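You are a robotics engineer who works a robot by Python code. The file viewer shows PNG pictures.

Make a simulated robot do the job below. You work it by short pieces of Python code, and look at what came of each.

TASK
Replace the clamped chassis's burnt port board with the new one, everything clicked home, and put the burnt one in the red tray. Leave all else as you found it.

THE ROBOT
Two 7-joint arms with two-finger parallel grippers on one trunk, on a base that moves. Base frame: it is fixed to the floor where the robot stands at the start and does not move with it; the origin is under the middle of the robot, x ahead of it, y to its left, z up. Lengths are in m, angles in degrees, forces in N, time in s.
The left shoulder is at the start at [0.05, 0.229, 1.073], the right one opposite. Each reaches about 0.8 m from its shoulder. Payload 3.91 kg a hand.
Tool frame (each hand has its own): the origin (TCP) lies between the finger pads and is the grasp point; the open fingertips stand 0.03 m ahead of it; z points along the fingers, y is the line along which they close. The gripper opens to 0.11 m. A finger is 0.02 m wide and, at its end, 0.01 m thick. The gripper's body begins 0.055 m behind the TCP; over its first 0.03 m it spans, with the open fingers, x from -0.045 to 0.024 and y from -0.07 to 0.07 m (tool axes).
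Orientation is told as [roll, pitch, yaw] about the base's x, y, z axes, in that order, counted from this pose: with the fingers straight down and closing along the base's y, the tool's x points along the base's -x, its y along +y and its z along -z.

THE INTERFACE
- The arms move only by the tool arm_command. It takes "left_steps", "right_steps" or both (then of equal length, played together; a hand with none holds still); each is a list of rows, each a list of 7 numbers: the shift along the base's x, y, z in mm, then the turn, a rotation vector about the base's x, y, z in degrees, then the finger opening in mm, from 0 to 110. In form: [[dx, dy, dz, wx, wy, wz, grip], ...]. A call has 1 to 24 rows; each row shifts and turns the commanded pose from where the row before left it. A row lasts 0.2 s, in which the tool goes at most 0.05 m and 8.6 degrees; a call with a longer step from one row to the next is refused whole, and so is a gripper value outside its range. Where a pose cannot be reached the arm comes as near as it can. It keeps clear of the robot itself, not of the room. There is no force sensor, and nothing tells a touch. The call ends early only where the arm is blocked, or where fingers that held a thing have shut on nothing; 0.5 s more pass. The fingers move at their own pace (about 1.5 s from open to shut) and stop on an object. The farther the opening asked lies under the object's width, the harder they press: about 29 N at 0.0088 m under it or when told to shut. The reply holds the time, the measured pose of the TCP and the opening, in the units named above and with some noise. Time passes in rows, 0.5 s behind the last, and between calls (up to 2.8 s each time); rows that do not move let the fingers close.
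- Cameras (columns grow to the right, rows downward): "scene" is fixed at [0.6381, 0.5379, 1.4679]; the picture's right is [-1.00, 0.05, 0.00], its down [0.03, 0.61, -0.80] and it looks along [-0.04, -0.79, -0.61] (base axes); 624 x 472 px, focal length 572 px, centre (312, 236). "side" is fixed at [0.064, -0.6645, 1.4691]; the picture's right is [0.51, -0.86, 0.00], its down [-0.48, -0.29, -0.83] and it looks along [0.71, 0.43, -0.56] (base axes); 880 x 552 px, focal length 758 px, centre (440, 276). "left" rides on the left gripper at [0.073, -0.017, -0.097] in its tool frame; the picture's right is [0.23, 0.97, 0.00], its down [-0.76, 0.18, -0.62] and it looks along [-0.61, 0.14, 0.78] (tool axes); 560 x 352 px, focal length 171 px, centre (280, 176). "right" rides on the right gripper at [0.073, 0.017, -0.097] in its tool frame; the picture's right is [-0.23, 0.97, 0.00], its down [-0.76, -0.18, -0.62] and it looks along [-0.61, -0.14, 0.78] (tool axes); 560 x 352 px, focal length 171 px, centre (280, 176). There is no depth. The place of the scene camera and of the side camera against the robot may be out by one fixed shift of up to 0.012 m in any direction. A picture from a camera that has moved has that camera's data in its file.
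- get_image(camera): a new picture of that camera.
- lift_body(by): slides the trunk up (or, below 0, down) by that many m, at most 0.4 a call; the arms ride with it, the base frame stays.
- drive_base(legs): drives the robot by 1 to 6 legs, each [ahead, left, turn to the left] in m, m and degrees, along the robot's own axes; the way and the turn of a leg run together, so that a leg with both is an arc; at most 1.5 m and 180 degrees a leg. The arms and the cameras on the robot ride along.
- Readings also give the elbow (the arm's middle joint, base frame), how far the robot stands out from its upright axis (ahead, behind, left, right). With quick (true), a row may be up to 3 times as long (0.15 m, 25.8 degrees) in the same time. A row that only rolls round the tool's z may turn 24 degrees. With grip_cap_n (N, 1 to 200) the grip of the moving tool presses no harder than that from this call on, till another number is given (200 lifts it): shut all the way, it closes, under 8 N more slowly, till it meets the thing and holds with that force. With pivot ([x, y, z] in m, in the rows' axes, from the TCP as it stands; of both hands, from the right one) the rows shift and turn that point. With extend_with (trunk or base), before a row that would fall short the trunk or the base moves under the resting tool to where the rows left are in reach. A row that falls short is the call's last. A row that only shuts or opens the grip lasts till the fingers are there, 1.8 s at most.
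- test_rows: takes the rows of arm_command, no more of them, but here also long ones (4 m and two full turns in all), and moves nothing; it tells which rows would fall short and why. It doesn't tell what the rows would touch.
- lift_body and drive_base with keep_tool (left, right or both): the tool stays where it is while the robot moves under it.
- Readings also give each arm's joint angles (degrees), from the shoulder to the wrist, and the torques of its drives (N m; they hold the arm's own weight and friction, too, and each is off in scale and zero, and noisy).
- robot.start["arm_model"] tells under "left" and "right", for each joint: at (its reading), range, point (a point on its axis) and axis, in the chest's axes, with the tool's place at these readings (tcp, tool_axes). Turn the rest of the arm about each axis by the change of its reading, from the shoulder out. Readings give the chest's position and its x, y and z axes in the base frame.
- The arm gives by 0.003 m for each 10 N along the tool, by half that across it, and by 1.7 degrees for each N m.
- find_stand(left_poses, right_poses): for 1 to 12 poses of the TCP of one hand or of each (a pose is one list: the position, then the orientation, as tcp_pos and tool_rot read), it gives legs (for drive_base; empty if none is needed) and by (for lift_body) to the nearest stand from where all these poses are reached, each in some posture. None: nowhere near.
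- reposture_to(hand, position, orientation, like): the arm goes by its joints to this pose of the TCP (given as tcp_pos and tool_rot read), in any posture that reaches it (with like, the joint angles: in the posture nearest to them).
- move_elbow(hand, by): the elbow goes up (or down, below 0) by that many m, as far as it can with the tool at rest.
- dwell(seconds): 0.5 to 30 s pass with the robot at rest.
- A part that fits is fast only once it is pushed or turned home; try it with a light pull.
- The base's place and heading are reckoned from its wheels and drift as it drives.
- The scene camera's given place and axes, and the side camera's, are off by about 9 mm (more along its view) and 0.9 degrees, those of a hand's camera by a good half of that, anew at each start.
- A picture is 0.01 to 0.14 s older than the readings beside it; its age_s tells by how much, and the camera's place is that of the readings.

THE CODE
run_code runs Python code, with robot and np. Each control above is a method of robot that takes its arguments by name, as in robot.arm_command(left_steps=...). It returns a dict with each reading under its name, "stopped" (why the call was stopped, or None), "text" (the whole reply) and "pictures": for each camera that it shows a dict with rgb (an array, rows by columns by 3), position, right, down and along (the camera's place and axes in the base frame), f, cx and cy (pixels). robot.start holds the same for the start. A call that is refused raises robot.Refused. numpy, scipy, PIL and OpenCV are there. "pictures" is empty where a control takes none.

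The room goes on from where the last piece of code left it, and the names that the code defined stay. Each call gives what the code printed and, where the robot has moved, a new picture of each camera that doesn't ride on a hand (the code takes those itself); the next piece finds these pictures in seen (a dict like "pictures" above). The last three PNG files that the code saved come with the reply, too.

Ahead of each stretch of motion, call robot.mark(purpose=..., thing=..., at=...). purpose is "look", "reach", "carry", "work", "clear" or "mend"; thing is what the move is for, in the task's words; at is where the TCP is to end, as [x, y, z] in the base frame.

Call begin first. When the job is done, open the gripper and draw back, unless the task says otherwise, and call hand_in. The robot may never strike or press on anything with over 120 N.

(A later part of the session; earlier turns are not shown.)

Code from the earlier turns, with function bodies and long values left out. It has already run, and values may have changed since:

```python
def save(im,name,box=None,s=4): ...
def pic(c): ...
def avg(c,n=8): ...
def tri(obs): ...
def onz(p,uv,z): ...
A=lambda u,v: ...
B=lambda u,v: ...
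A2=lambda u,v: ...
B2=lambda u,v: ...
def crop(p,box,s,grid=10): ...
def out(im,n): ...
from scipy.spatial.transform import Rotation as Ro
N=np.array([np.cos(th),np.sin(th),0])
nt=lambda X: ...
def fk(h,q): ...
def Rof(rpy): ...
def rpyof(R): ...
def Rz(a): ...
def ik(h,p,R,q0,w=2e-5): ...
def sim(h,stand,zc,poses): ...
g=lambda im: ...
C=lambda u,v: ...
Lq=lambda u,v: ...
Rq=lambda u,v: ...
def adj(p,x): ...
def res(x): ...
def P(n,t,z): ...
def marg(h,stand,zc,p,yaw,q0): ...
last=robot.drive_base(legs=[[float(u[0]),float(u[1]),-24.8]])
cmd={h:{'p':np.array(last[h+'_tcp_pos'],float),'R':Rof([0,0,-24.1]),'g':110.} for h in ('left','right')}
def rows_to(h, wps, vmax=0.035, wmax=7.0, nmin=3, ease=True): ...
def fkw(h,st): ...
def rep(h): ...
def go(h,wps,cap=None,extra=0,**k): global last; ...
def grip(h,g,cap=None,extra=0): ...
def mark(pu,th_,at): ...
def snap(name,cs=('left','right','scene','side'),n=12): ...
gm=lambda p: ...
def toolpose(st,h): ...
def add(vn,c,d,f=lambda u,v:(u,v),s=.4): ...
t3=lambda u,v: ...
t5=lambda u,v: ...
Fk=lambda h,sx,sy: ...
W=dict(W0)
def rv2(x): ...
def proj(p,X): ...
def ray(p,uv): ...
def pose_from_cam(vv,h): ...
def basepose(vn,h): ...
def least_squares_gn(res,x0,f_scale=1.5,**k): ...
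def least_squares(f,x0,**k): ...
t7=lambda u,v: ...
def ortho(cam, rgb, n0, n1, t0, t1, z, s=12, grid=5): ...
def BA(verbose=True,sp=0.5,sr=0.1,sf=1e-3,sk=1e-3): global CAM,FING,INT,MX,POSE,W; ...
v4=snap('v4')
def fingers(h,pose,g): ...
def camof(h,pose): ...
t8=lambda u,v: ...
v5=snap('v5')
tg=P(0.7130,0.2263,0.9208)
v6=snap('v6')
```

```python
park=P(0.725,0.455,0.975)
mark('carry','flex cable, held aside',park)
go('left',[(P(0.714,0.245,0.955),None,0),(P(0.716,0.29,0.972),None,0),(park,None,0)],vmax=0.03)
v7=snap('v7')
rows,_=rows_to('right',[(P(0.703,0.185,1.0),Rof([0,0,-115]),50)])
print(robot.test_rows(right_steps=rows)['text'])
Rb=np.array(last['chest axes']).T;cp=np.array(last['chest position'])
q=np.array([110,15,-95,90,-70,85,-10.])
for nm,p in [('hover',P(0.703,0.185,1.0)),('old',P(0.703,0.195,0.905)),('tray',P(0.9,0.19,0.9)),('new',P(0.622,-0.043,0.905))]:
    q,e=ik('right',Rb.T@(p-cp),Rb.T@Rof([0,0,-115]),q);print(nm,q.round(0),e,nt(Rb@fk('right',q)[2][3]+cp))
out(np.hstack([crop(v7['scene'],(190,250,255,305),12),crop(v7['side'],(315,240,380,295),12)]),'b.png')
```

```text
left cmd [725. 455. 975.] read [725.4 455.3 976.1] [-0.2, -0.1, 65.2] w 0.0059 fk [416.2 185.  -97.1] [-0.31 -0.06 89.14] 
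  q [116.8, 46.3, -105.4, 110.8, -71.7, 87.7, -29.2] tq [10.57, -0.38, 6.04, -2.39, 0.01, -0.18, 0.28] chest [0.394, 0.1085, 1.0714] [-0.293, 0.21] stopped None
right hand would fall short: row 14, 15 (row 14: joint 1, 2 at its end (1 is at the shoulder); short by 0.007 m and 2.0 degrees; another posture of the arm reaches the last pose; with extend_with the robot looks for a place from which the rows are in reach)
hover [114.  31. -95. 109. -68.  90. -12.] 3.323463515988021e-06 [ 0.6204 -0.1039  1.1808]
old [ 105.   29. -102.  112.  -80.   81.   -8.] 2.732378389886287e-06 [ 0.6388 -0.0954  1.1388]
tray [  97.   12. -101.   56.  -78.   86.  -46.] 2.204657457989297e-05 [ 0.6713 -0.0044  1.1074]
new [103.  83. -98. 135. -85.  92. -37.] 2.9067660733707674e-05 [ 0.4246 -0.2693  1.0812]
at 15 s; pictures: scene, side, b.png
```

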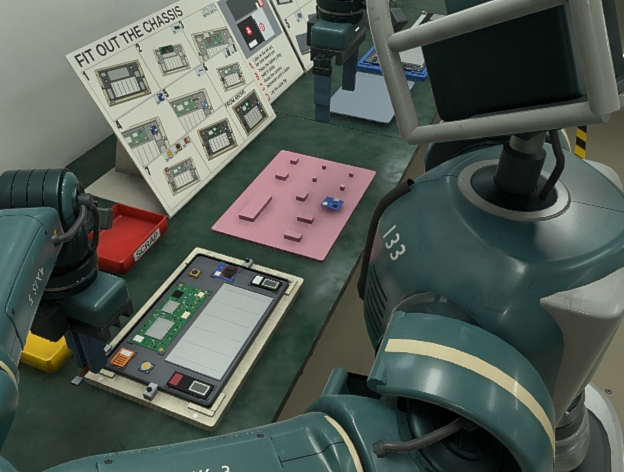

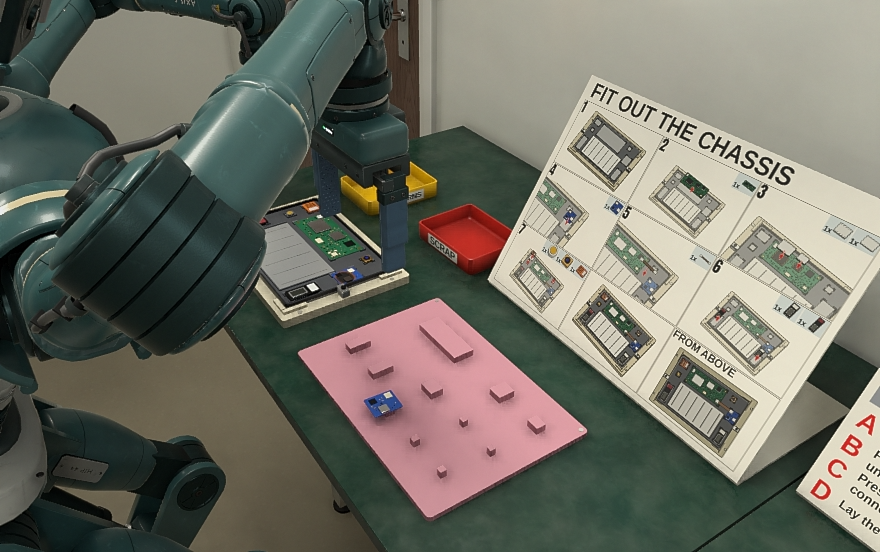

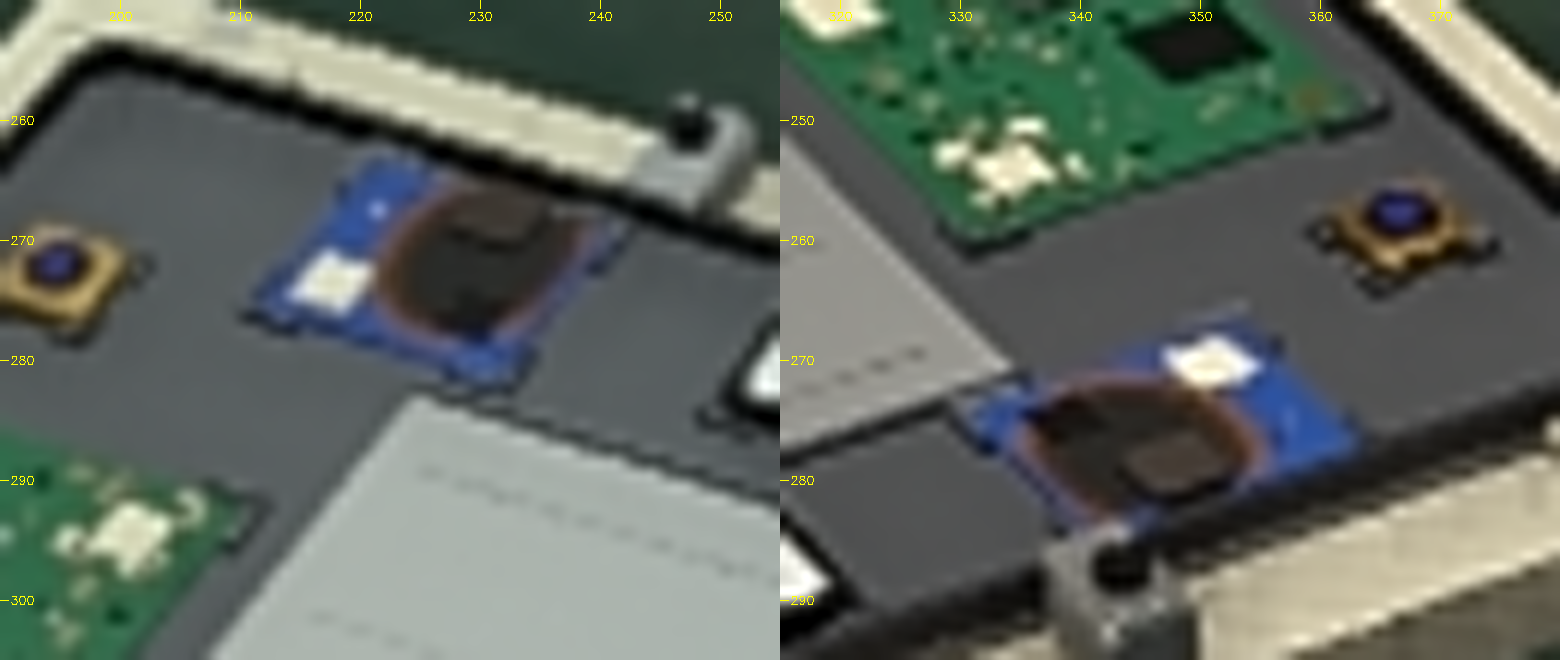

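```python
qa=np.array(last['right_joint angles']);qb=np.array([114,31,-95,109,-68,90,-12.])
for s_ in np.linspace(0,1,9):
    p,R,pp=fk('right',qa+(qb-qa)*s_);print(nt(Rb@p+cp).round(3),rpyof(Rb@R).round(0),nt(Rb@pp[3]+cp).round(2))
c4=CAM[('v4','left')]
out(ortho(c4,v4['left']['rgb'],675,730,170,225,877.2,s=18),'a.png')
```

```text
[ 0.616 -0.02   1.103] [  0.  -0. -24.] [ 0.4  -0.22  1.24]
[ 0.62  -0.062  1.091] [ 11.   1. -48.] [ 0.37 -0.25  1.19]
[ 0.631 -0.076  1.065] [ 20.  10. -64.] [ 0.37 -0.27  1.12]
[ 0.652 -0.057  1.04 ] [ 23.  22. -75.] [ 0.4  -0.27  1.07]
[ 0.676 -0.011  1.023] [ 19.  32. -82.] [ 0.45 -0.26  1.04]
[0.692 0.052 1.017] [ 10.  35. -90.] [ 0.51 -0.24  1.03]
[0.697 0.116 1.015] [  0.  30. -98.] [ 0.57 -0.2   1.06]
[0.696 0.165 1.01 ] [  -4.   17. -105.] [ 0.61 -0.16  1.11]
[0.701 0.188 1.002] [  -0.    1. -115.] [ 0.62 -0.1   1.18]
at 15 s; pictures: a.png
```

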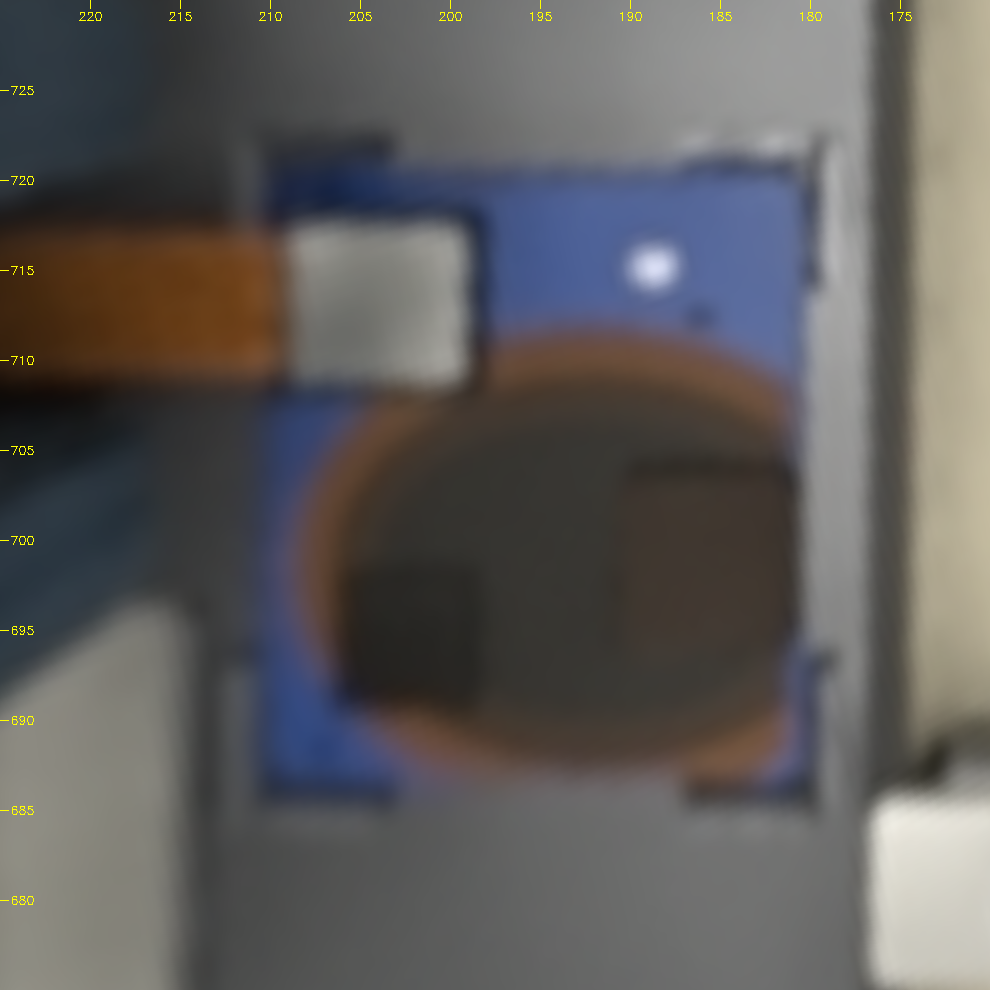

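```python
tg=P(0.703,0.187,0.99)
mark('reach','burnt port board',tg)
last=robot.reposture_to(hand='right',position=[float(x) for x in tg],orientation=[0,0,-115.0],like=[113,31,-96,109,-69,89,-11.])
cmd['right']={'p':tg,'R':Rof([0,0,-115]),'g':110.};rep('right');rep('left')
v8=snap('v8')
out(crop(v8['right'],(130,0,430,220),5,20),'a.png')
out(np.hstack([crop(gm(v8['scene']),(150,190,290,290),6),crop(gm(v8['side']),(280,190,420,290),6)]),'b.png')
```

```text
right cmd [703. 187. 990.] read [702.  186.8 989.9] [-0.1, 0.0, -115.2] w 0.11 fk [390.4 -82.3 -83.4] [ -0.12  -0.07 -91.16] 
  q [111.2, 30.9, -94.4, 109.2, -70.6, 90.4, -11.2] tq [12.31, 0.21, 5.26, -3.36, 0.01, 0.06, -0.04] chest [0.3939, 0.1086, 1.071] [-0.293, 0.21] stopped None
left cmd [725. 455. 975.] read [725.4 455.1 976. ] [-0.2, -0.1, 65.2] w 0.0059 fk [415.8 184.8 -97.5] [-0.14  0.01 89.19] 
  q [117.3, 46.2, -106.1, 110.8, -71.3, 87.3, -29.3] tq [10.35, -0.62, 6.17, -2.07, 0.07, -0.3, 0.26] chest [0.3939, 0.1086, 1.071] [-0.293, 0.21] stopped None
at 21 s; pictures: scene, side, a.png, b.png
```

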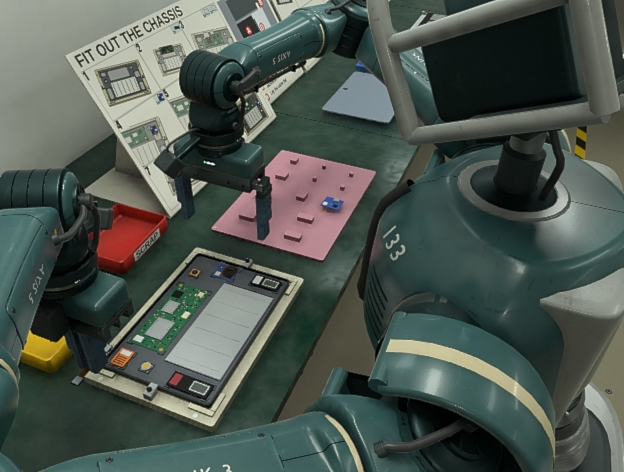

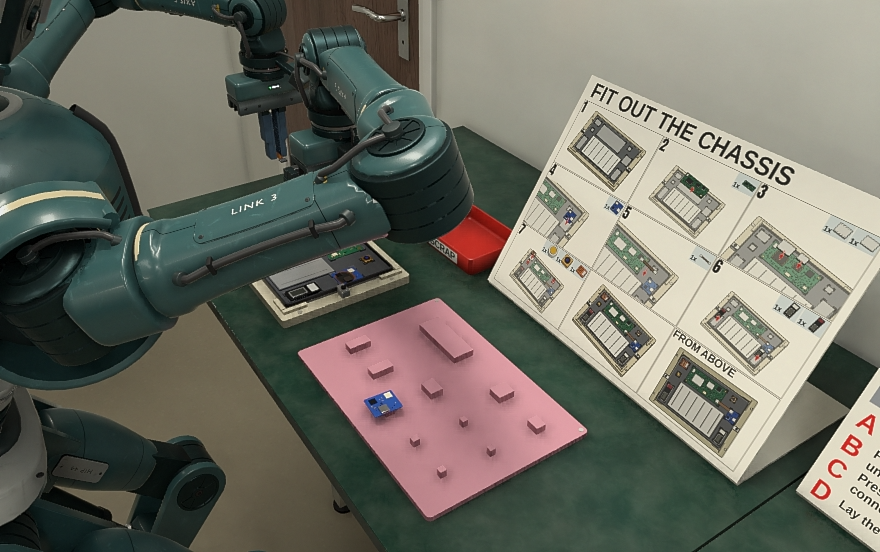

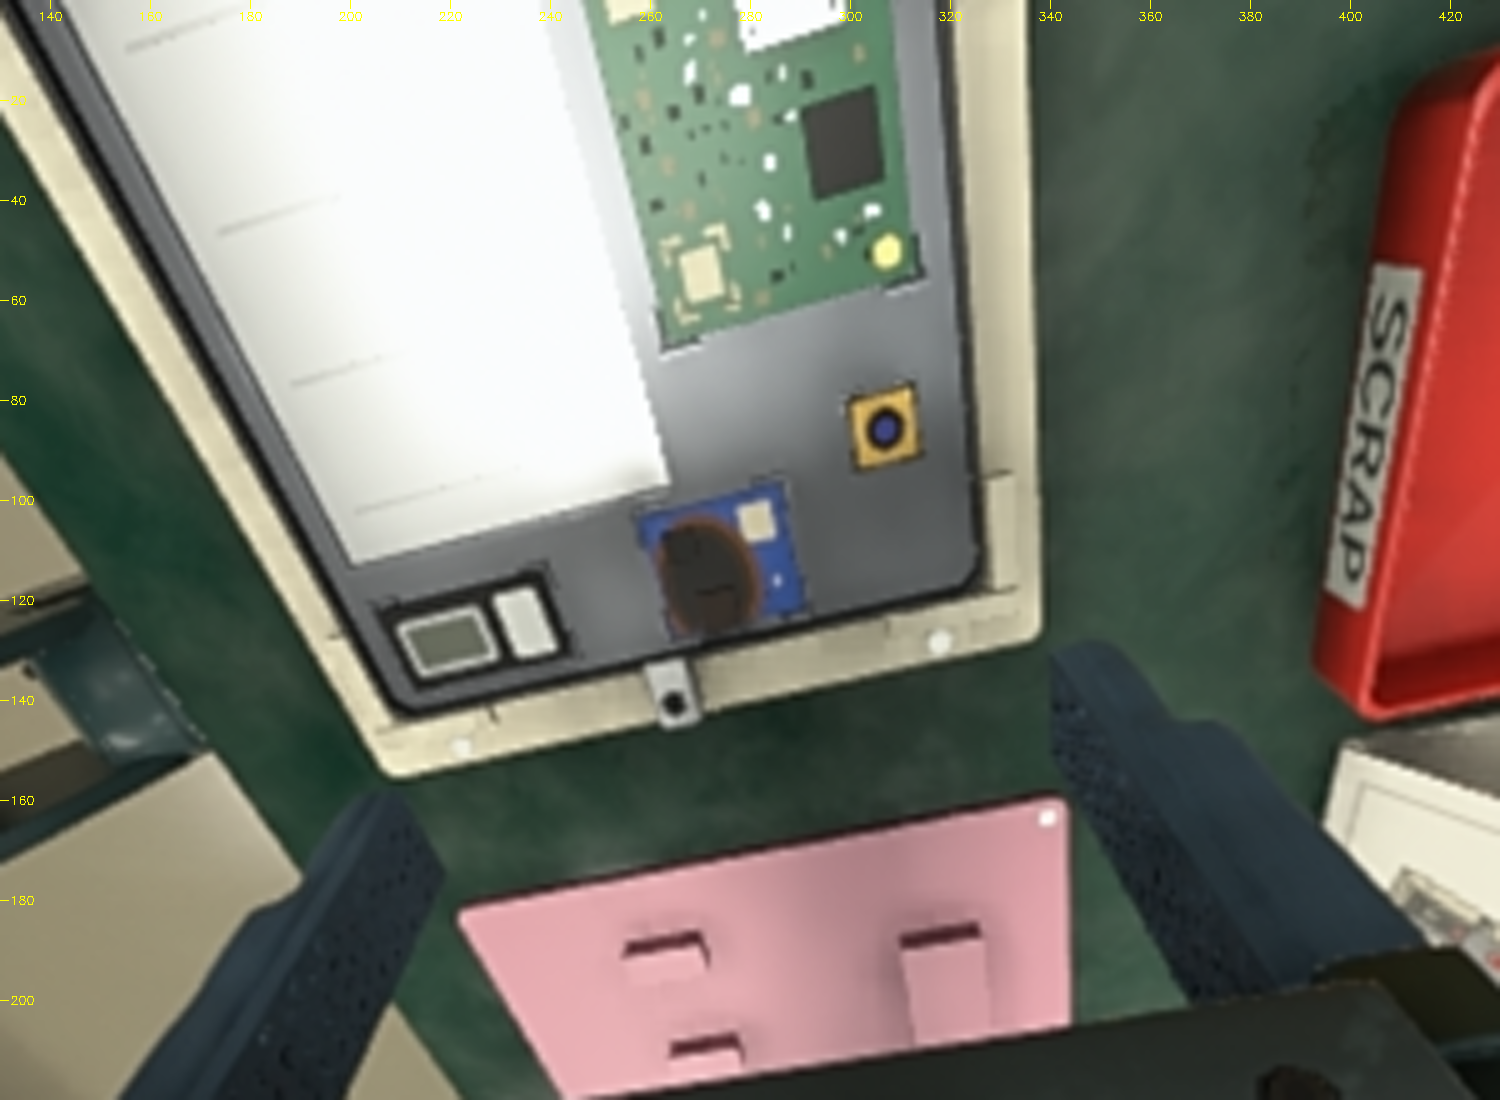

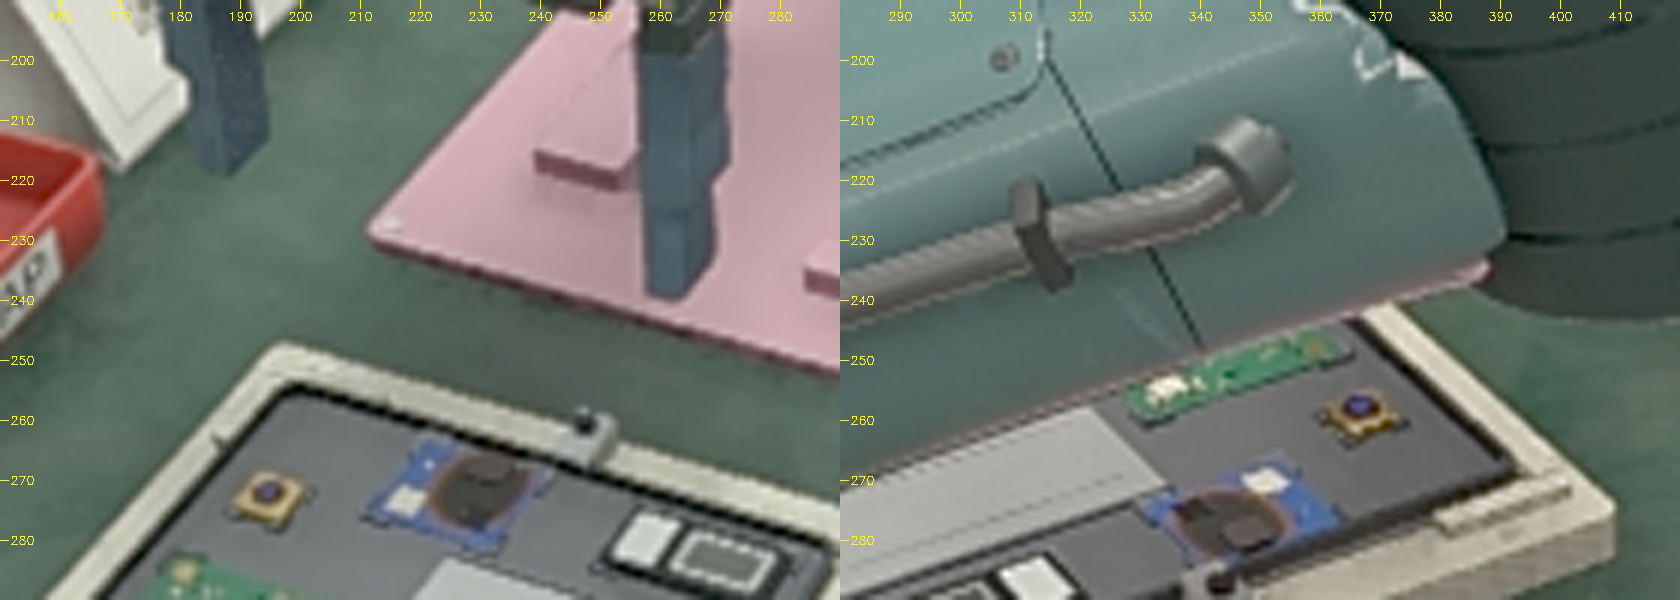

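```python
t5r=lambda u,v:(130+u/5,v/5)
add('v8','right',{'chip':(843,143),'hole':(886,250),'cam':(885,428),'batFR':(670,485),'batNR':(356,565),'white':(525,622),'clampR':(674,704),'dot':(777,581),'matC':(455,911),'matD':(1067,795),'sockP':(756,520),'sockM':(701,272)},t5r,.3)
add('v8','scene',{Fk('right',1,1):(187.7,220.2),Fk('right',-1,1):(195.2,212.6),Fk('right',1,-1):(257.4,239.3)},s=.5)
add('v7','scene',{'sockP':(190+331/12,250+282/12),'sockM':(190+133/12,250+533/12)},s=.3)
add('v7','side',{'sockP':(315+(1212-780)/12,240+361/12),'sockM':(315+(1013-780)/12,240+167/12)},s=.3)
W['sockP']=W['plugP'].copy();W['sockM']=W['plugM'].copy()
BA()
for k in ['plugM','plugP','sockM','sockP','batFR','hole','dot','chip','newconn']:print(k,(nt(W[k])*1000).round(1))
```

```text
[[ -0.3491  -7.6071  -6.0263   1.2739   1.34    -0.282 ]
 [ -3.4615   2.2262 -11.4747  -0.5206   0.3914   0.3878]
 [-12.1657  -5.0144   5.6349   0.173   -0.0941   0.4037]
 [  1.2661   5.5018  -1.2443  -0.0321   0.3248  -0.0097]] [ 9.6768 30.      2.6375 -0.3477] f% [ 0.  0.  0. -0.] k% [ 0. -0. -0.  0.] cost 63.251652420449446
('v1', 'left') [-0.06 -0.04  0.32 -0.03  0.02  0.  ] [ 789.1  311.5 1112.2] [ -0.     0.13 -24.14] cmd [ 788.8  310.9 1112.3]
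('v1', 'right') [-0.35 -0.04 -0.19  0.08  0.02 -0.06] [ 615.9  -20.8 1104.8] [  0.05  -0.07 -24.05] cmd [ 615.5  -20.4 1104.5]
('v2', 'left') [-0.85 -0.26 -0.04 -0.    0.    0.03] [715.4 245.9 990.7] [-0.13 -0.02 65.07] cmd [715. 245. 990.]
('v2', 'right') [ 0.43 -0.08  0.15  0.01 -0.01 -0.  ] [ 615.8  -20.2 1105.1] [  0.03   0.01 -24.02] cmd [ 615.5  -20.4 1104.5]
('v3', 'left') [ 0.19  0.44  0.46  0.03 -0.01  0.01] [713.7 230.4 921.6] [-0.1  -0.04 65.  ] cmd [713.5 229.  922. ]
('v4', 'left') [ 0.19  0.94 -0.69  0.02 -0.02 -0.  ] [713.9 227.  906.7] [-0.18 -0.11 65.13] cmd [713.3 226.3 906.8]
('v8', 'right') [ 0.23 -0.77 -0.04 -0.03  0.04 -0.  ] [702.9 186.6 990.3] [  -0.13   -0.1  -115.2 ] cmd [703. 187. 990.]
big ('v4', 'scene', ('F', 'left', 1, -1)) [-0.1909 -1.2521]
plugM [713.6 252.  880.1]
plugP [713.4 203.  880.1]
sockM [713.8 252.4 877.9]
sockP [713.8 203.5 877.8]
batFR [696.1 215.5 876.1]
hole [750.7 247.3 876.6]
dot [715.2 188.7 878. ]
chip [744.8 265.1 877.8]
newconn [631.3 -34.6 876.5]
at 21 s; pictures: none, as the robot has not moved
```

```python
RR=Rof([0.1,0.05,-114.85])
mark('reach','burnt port board',P(0.7036,0.1955,0.906))
go('right',[(P(0.7036,0.1955,0.916),RR,40)],vmax=0.016)
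v9=snap('v9',n=20)
out(crop(v9['right'],(200,90,340,190),10,10),'a.png')
out(np.hstack([crop(gm(v9['scene']),(190,235,260,300),11),crop(gm(v9['side']),(310,235,380,300),11)]),'b.png')
```

```text
right cmd [703.6 195.5 916. ] read [704.  196.3 914.7] [-0.2, 0.0, -114.7] w 0.0406 fk [ 391.9  -74.1 -158.2] [ -0.17  -0.13 -90.77] 
  q [103.6, 29.5, -99.3, 111.3, -79.7, 83.6, -9.0] tq [12.18, -0.21, 5.21, -1.86, -0.03, -0.09, 0.05] chest [0.3941, 0.1086, 1.071] [-0.293, 0.21] stopped None
at 23 s; pictures: scene, side, a.png, b.png
```

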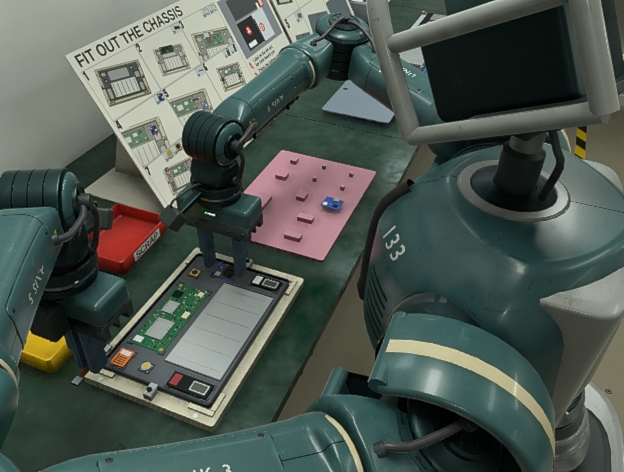

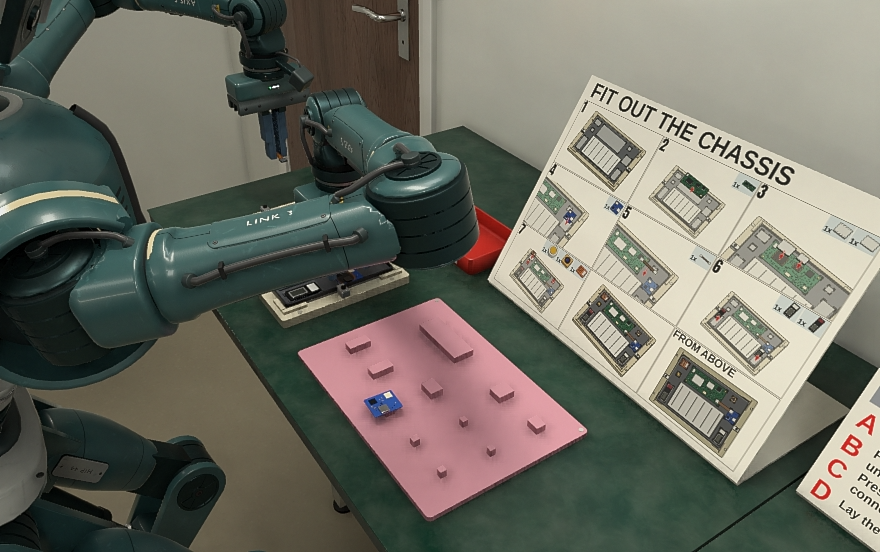

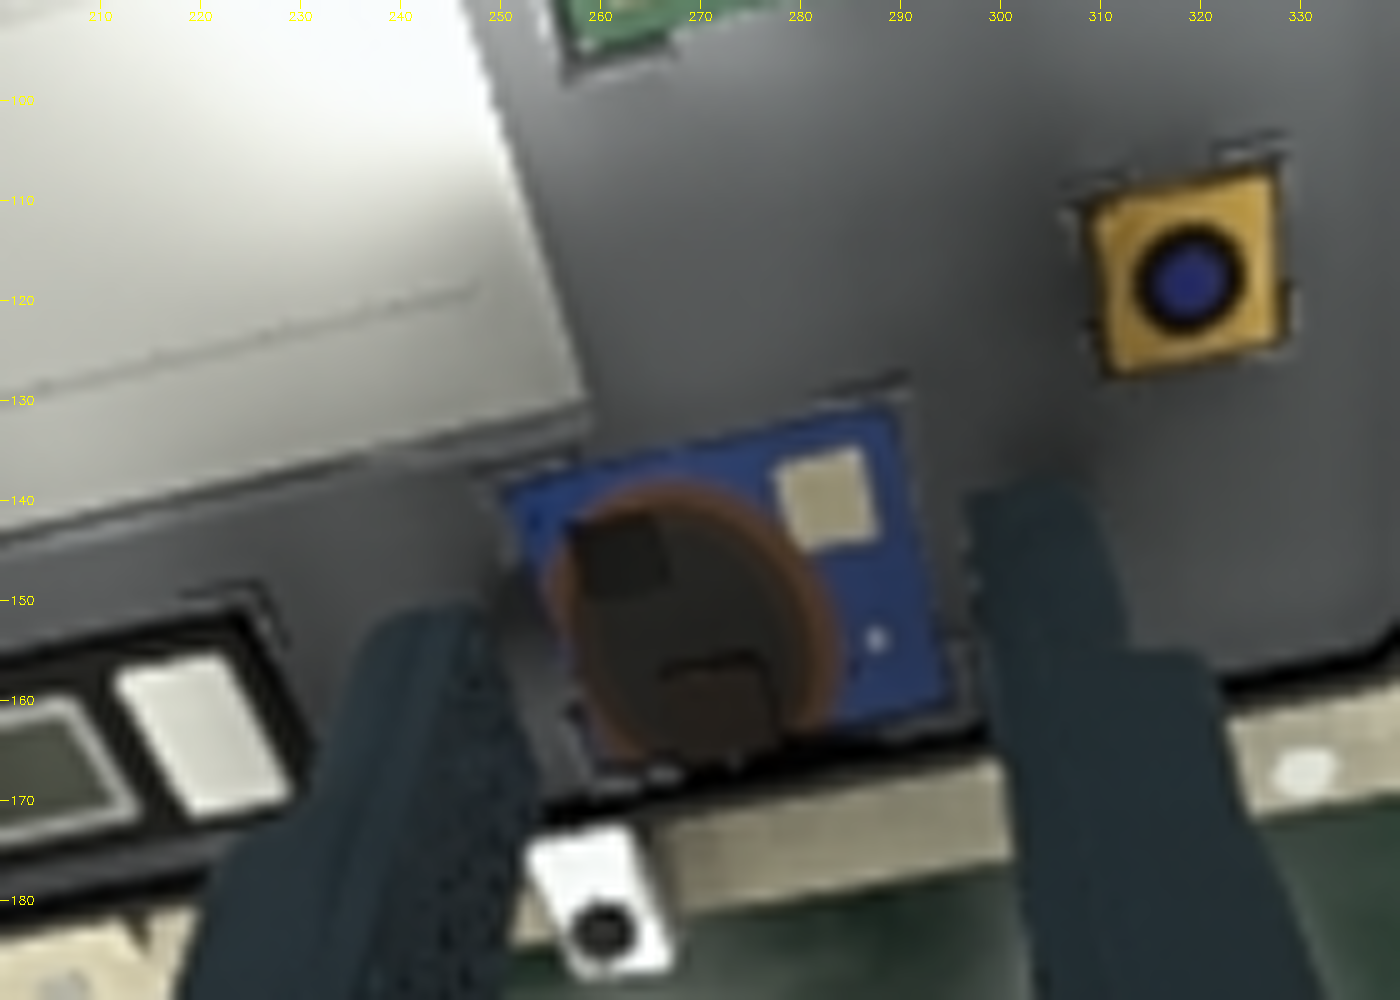

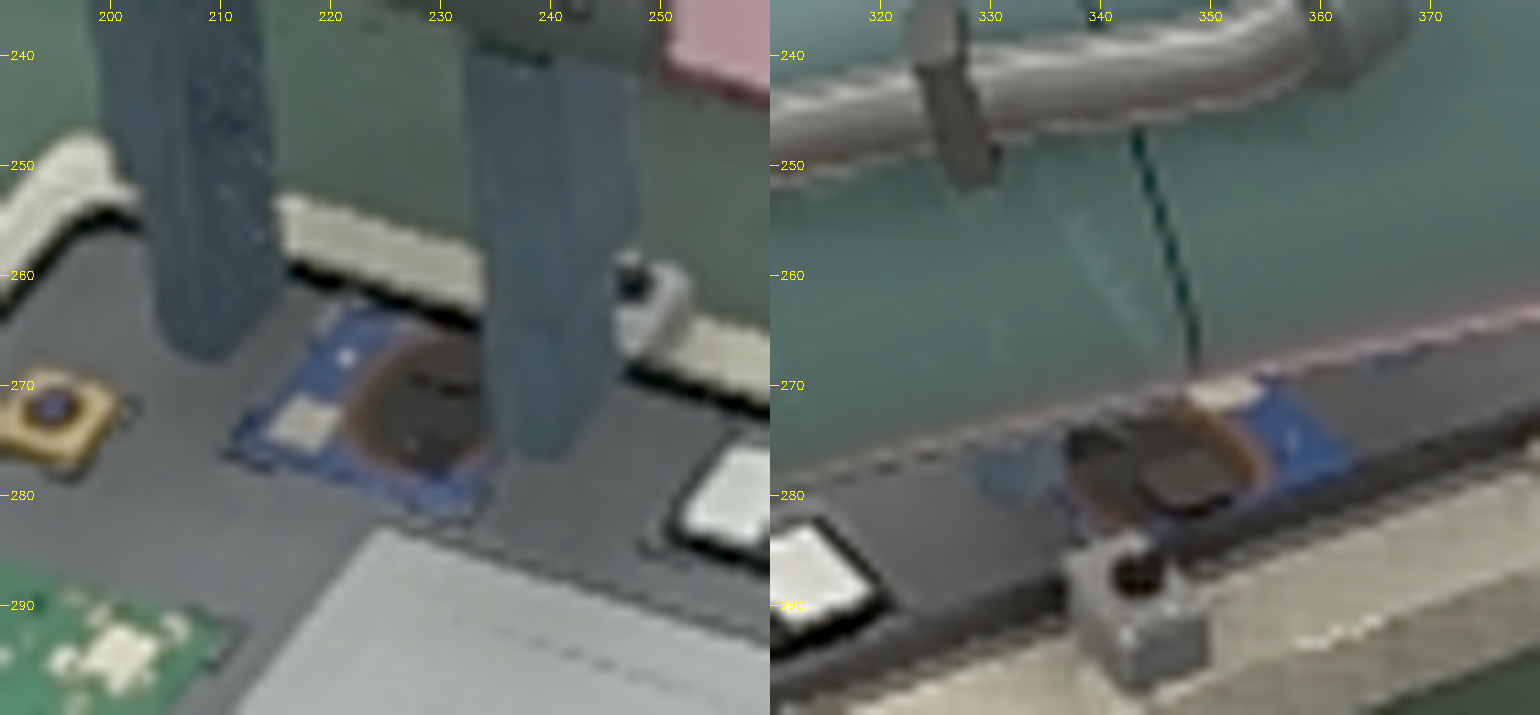

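```python
t10=lambda u,v:(200+u/10,90+v/10)
add('v9','right',{'cam':(1189,281),'batFR':(589,399),'white':(203,735),'clampR':(604,932),'dot':(877,639),'sockP':(825.5,498),Fk('right',1,-1):(478,604),Fk('right',1,1):(967,493),Fk('right',-1,-1):(538,775)},t10,.3)
add('v9','scene',{Fk('right',1,1):(209.6,268.2),Fk('right',1,-1):(234.8,276.5)},s=.5)
BA()
for k in ['plugP','sockP','batFR','dot']:print(k,(nt(W[k])*1000).round(1))
def enh(im,lo=20,hi=150): return ((im.astype(float)-lo)/(hi-lo)*255).clip(0,255).astype(np.uint8)
z=877.2
out(np.hstack([ortho(CAM[('v4','left')],enh(v4['left']['rgb'],10,190),678,728,172,220,z,s=16),ortho(CAM[('v9','right')],enh(v9['right']['rgb']),678,728,172,220,z,s=16)]),'a.png')
out(np.hstack([ortho(CAM['side'],enh(v7['side']['rgb'],10,190),678,728,172,220,z,s=16),ortho(CAM['scene'],enh(v7['scene']['rgb']),678,728,172,220,z,s=16)]),'b.png')
for c in [CAM[('v4','left')],CAM[('v9','right')],CAM['side'],CAM['scene']]: print(nt(c['position'])*1000)
```

```text
[[ -0.7728  -7.3113  -5.5512   1.2959   1.3304  -0.2508]
 [ -3.4849   1.9156 -11.3939  -0.5205   0.3882   0.4085]
 [-12.3067  -5.1661   5.8036   0.1184  -0.0774   0.377 ]
 [  1.096    5.2703  -1.1603  -0.0805   0.3501  -0.0367]] [ 9.6183 30.      2.4846 -0.3418] f% [ 0.  0. -0. -0.] k% [ 0. -0. -0.  0.] cost 71.7489570715228
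('v1', 'left') [-0.07 -0.01  0.37 -0.02  0.02  0.  ] [ 789.1  311.5 1112.3] [  0.     0.13 -24.14] cmd [ 788.8  310.9 1112.3]
('v1', 'right') [-0.32  0.   -0.21  0.06  0.02 -0.07] [ 615.9  -20.8 1104.8] [  0.04  -0.07 -24.05] cmd [ 615.5  -20.4 1104.5]
('v2', 'left') [-0.71 -0.15 -0.05  0.   -0.    0.03] [715.5 246.  990.6] [-0.13 -0.02 65.07] cmd [715. 245. 990.]
('v2', 'right') [ 0.43 -0.04  0.15  0.01 -0.01 -0.  ] [ 615.8  -20.2 1105.1] [  0.03   0.01 -24.01] cmd [ 615.5  -20.4 1104.5]
('v3', 'left') [ 0.28  0.56  0.44  0.03 -0.01  0.01] [713.8 230.5 921.6] [-0.1  -0.05 65.  ] cmd [713.5 229.  922. ]
('v4', 'left') [ 0.28  1.06 -0.67  0.02 -0.02 -0.  ] [713.9 227.1 906.7] [-0.18 -0.12 65.13] cmd [713.3 226.3 906.8]
('v8', 'right') [ 0.38 -0.52 -0.02 -0.02  0.03 -0.01] [703.  186.9 990.3] [  -0.13   -0.09 -115.2 ] cmd [703. 187. 990.]
('v9', 'right') [-0.38 -0.51 -0.01 -0.01  0.    0.  ] [704.4 195.4 915.1] [  -0.16   -0.02 -114.69] cmd [703.6 195.5 916. ]
big ('v3', 'left', 'batFR') [0.353 0.693]
big ('v4', 'scene', ('F', 'left', 1, -1)) [-0.1685 -1.3109]
big ('v4', 'side', ('F', 'left', 1, -1)) [ 0.3919 -1.158 ]
big ('v9', 'right', ('F', 'right', 1, -1)) [-0.9163 -0.492 ]
plugP [713.5 203.3 880. ]
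sockP [713.8 203.7 877.7]
batFR [696.1 215.8 875.8]
dot [715.3 189.  877.9]
[735.7796 166.4132 997.8531]
[ 726.9207  269.3328 1013.1845]
[ 332.8567 -576.096  1457.7061]
[ 355.9947  748.9847 1462.3488]
at 23 s; pictures: a.png, b.png
```

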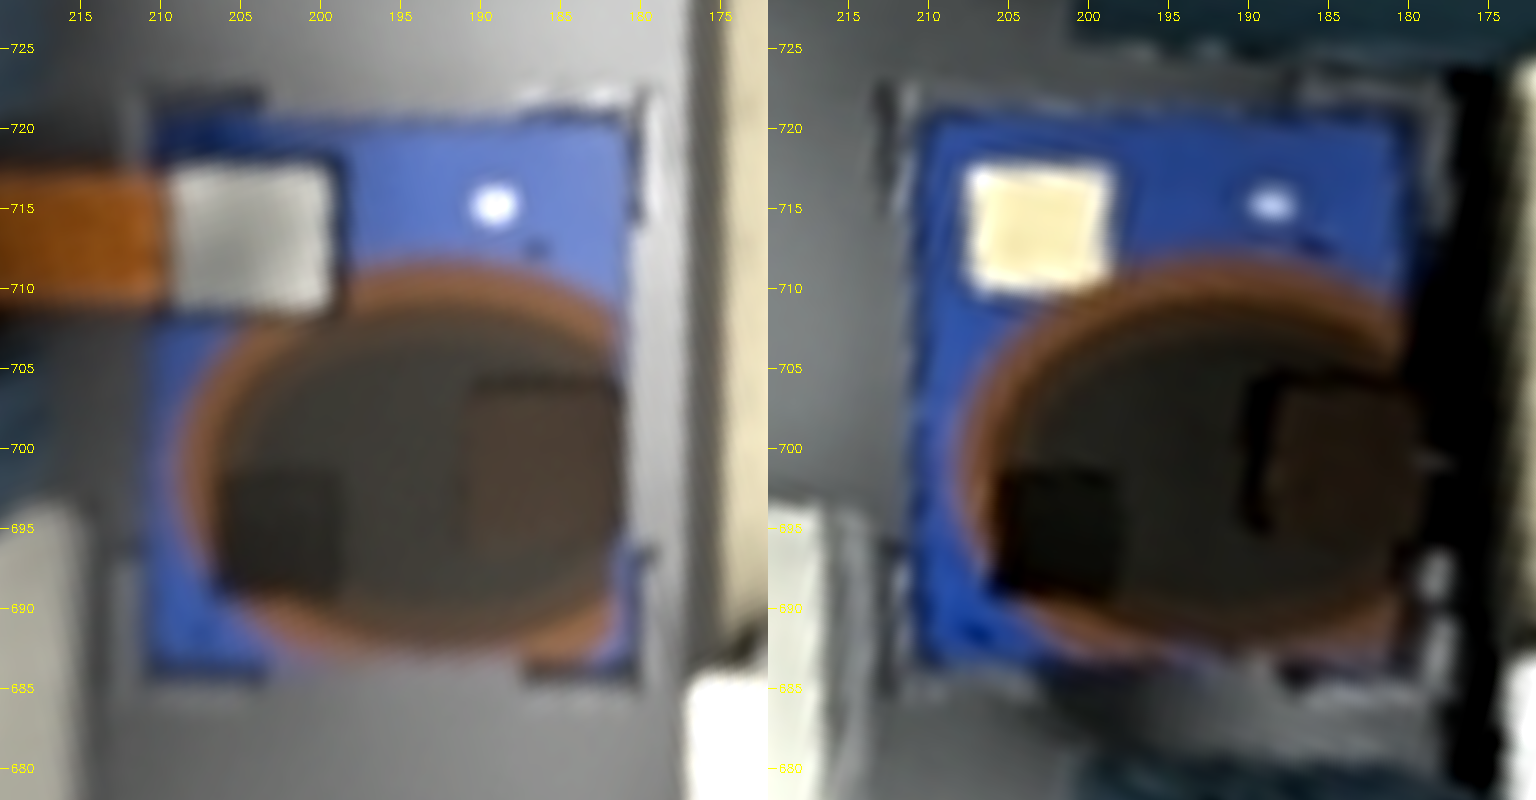

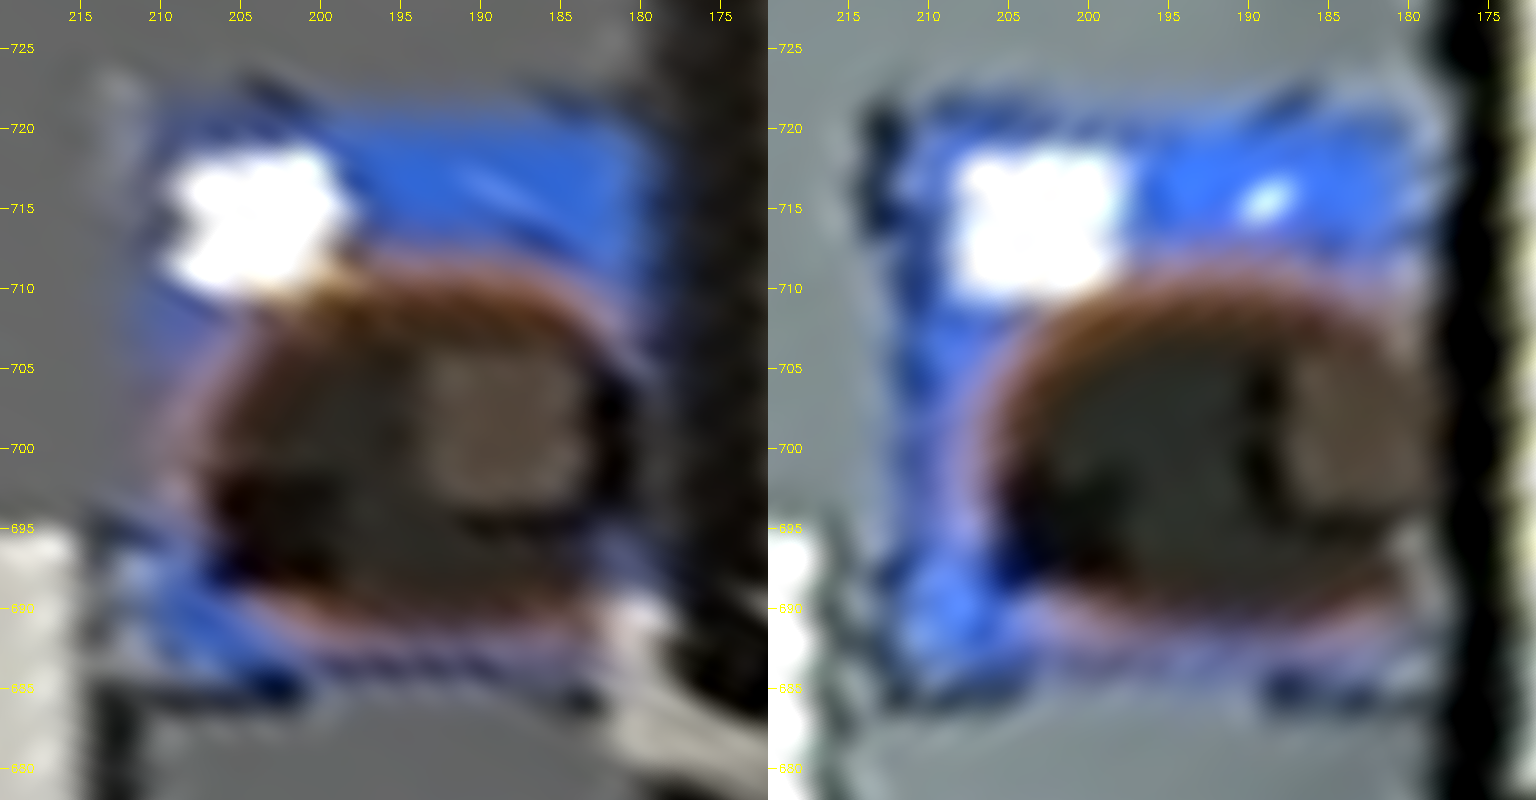

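```python
RT=Ro.from_rotvec(N*np.radians(8.1)).as_matrix()@Rof([0.1,0.05,-115.15])
tg=P(0.7030,0.1946,0.9068)
mark('reach','burnt port board',tg)
go('right',[(tg,RT,40)],vmax=0.004,wmax=2.5)
v10=snap('v10',n=20)
out(crop(v10['right'],(200,90,340,200),10,10),'a.png')
out(np.hstack([crop(gm(v10['scene']),(190,235,260,300),11),crop(gm(v10['side']),(310,235,380,300),11)]),'b.png')
```

```text
right cmd [703.  194.6 906.8] read [702.7 196.6 906.6] [0.0, 7.9, -115.3] w 0.0406 fk [ 390.9  -74.  -166.8] [  0.05   7.98 -91.33] 
  q [100.5, 34.8, -97.8, 114.4, -81.5, 77.0, -10.2] tq [10.63, 0.11, 4.87, -1.84, -0.05, -0.47, -0.01] chest [0.3939, 0.1086, 1.071] [-0.293, 0.21] stopped None
at 24 s; pictures: scene, side, a.png, b.png
```

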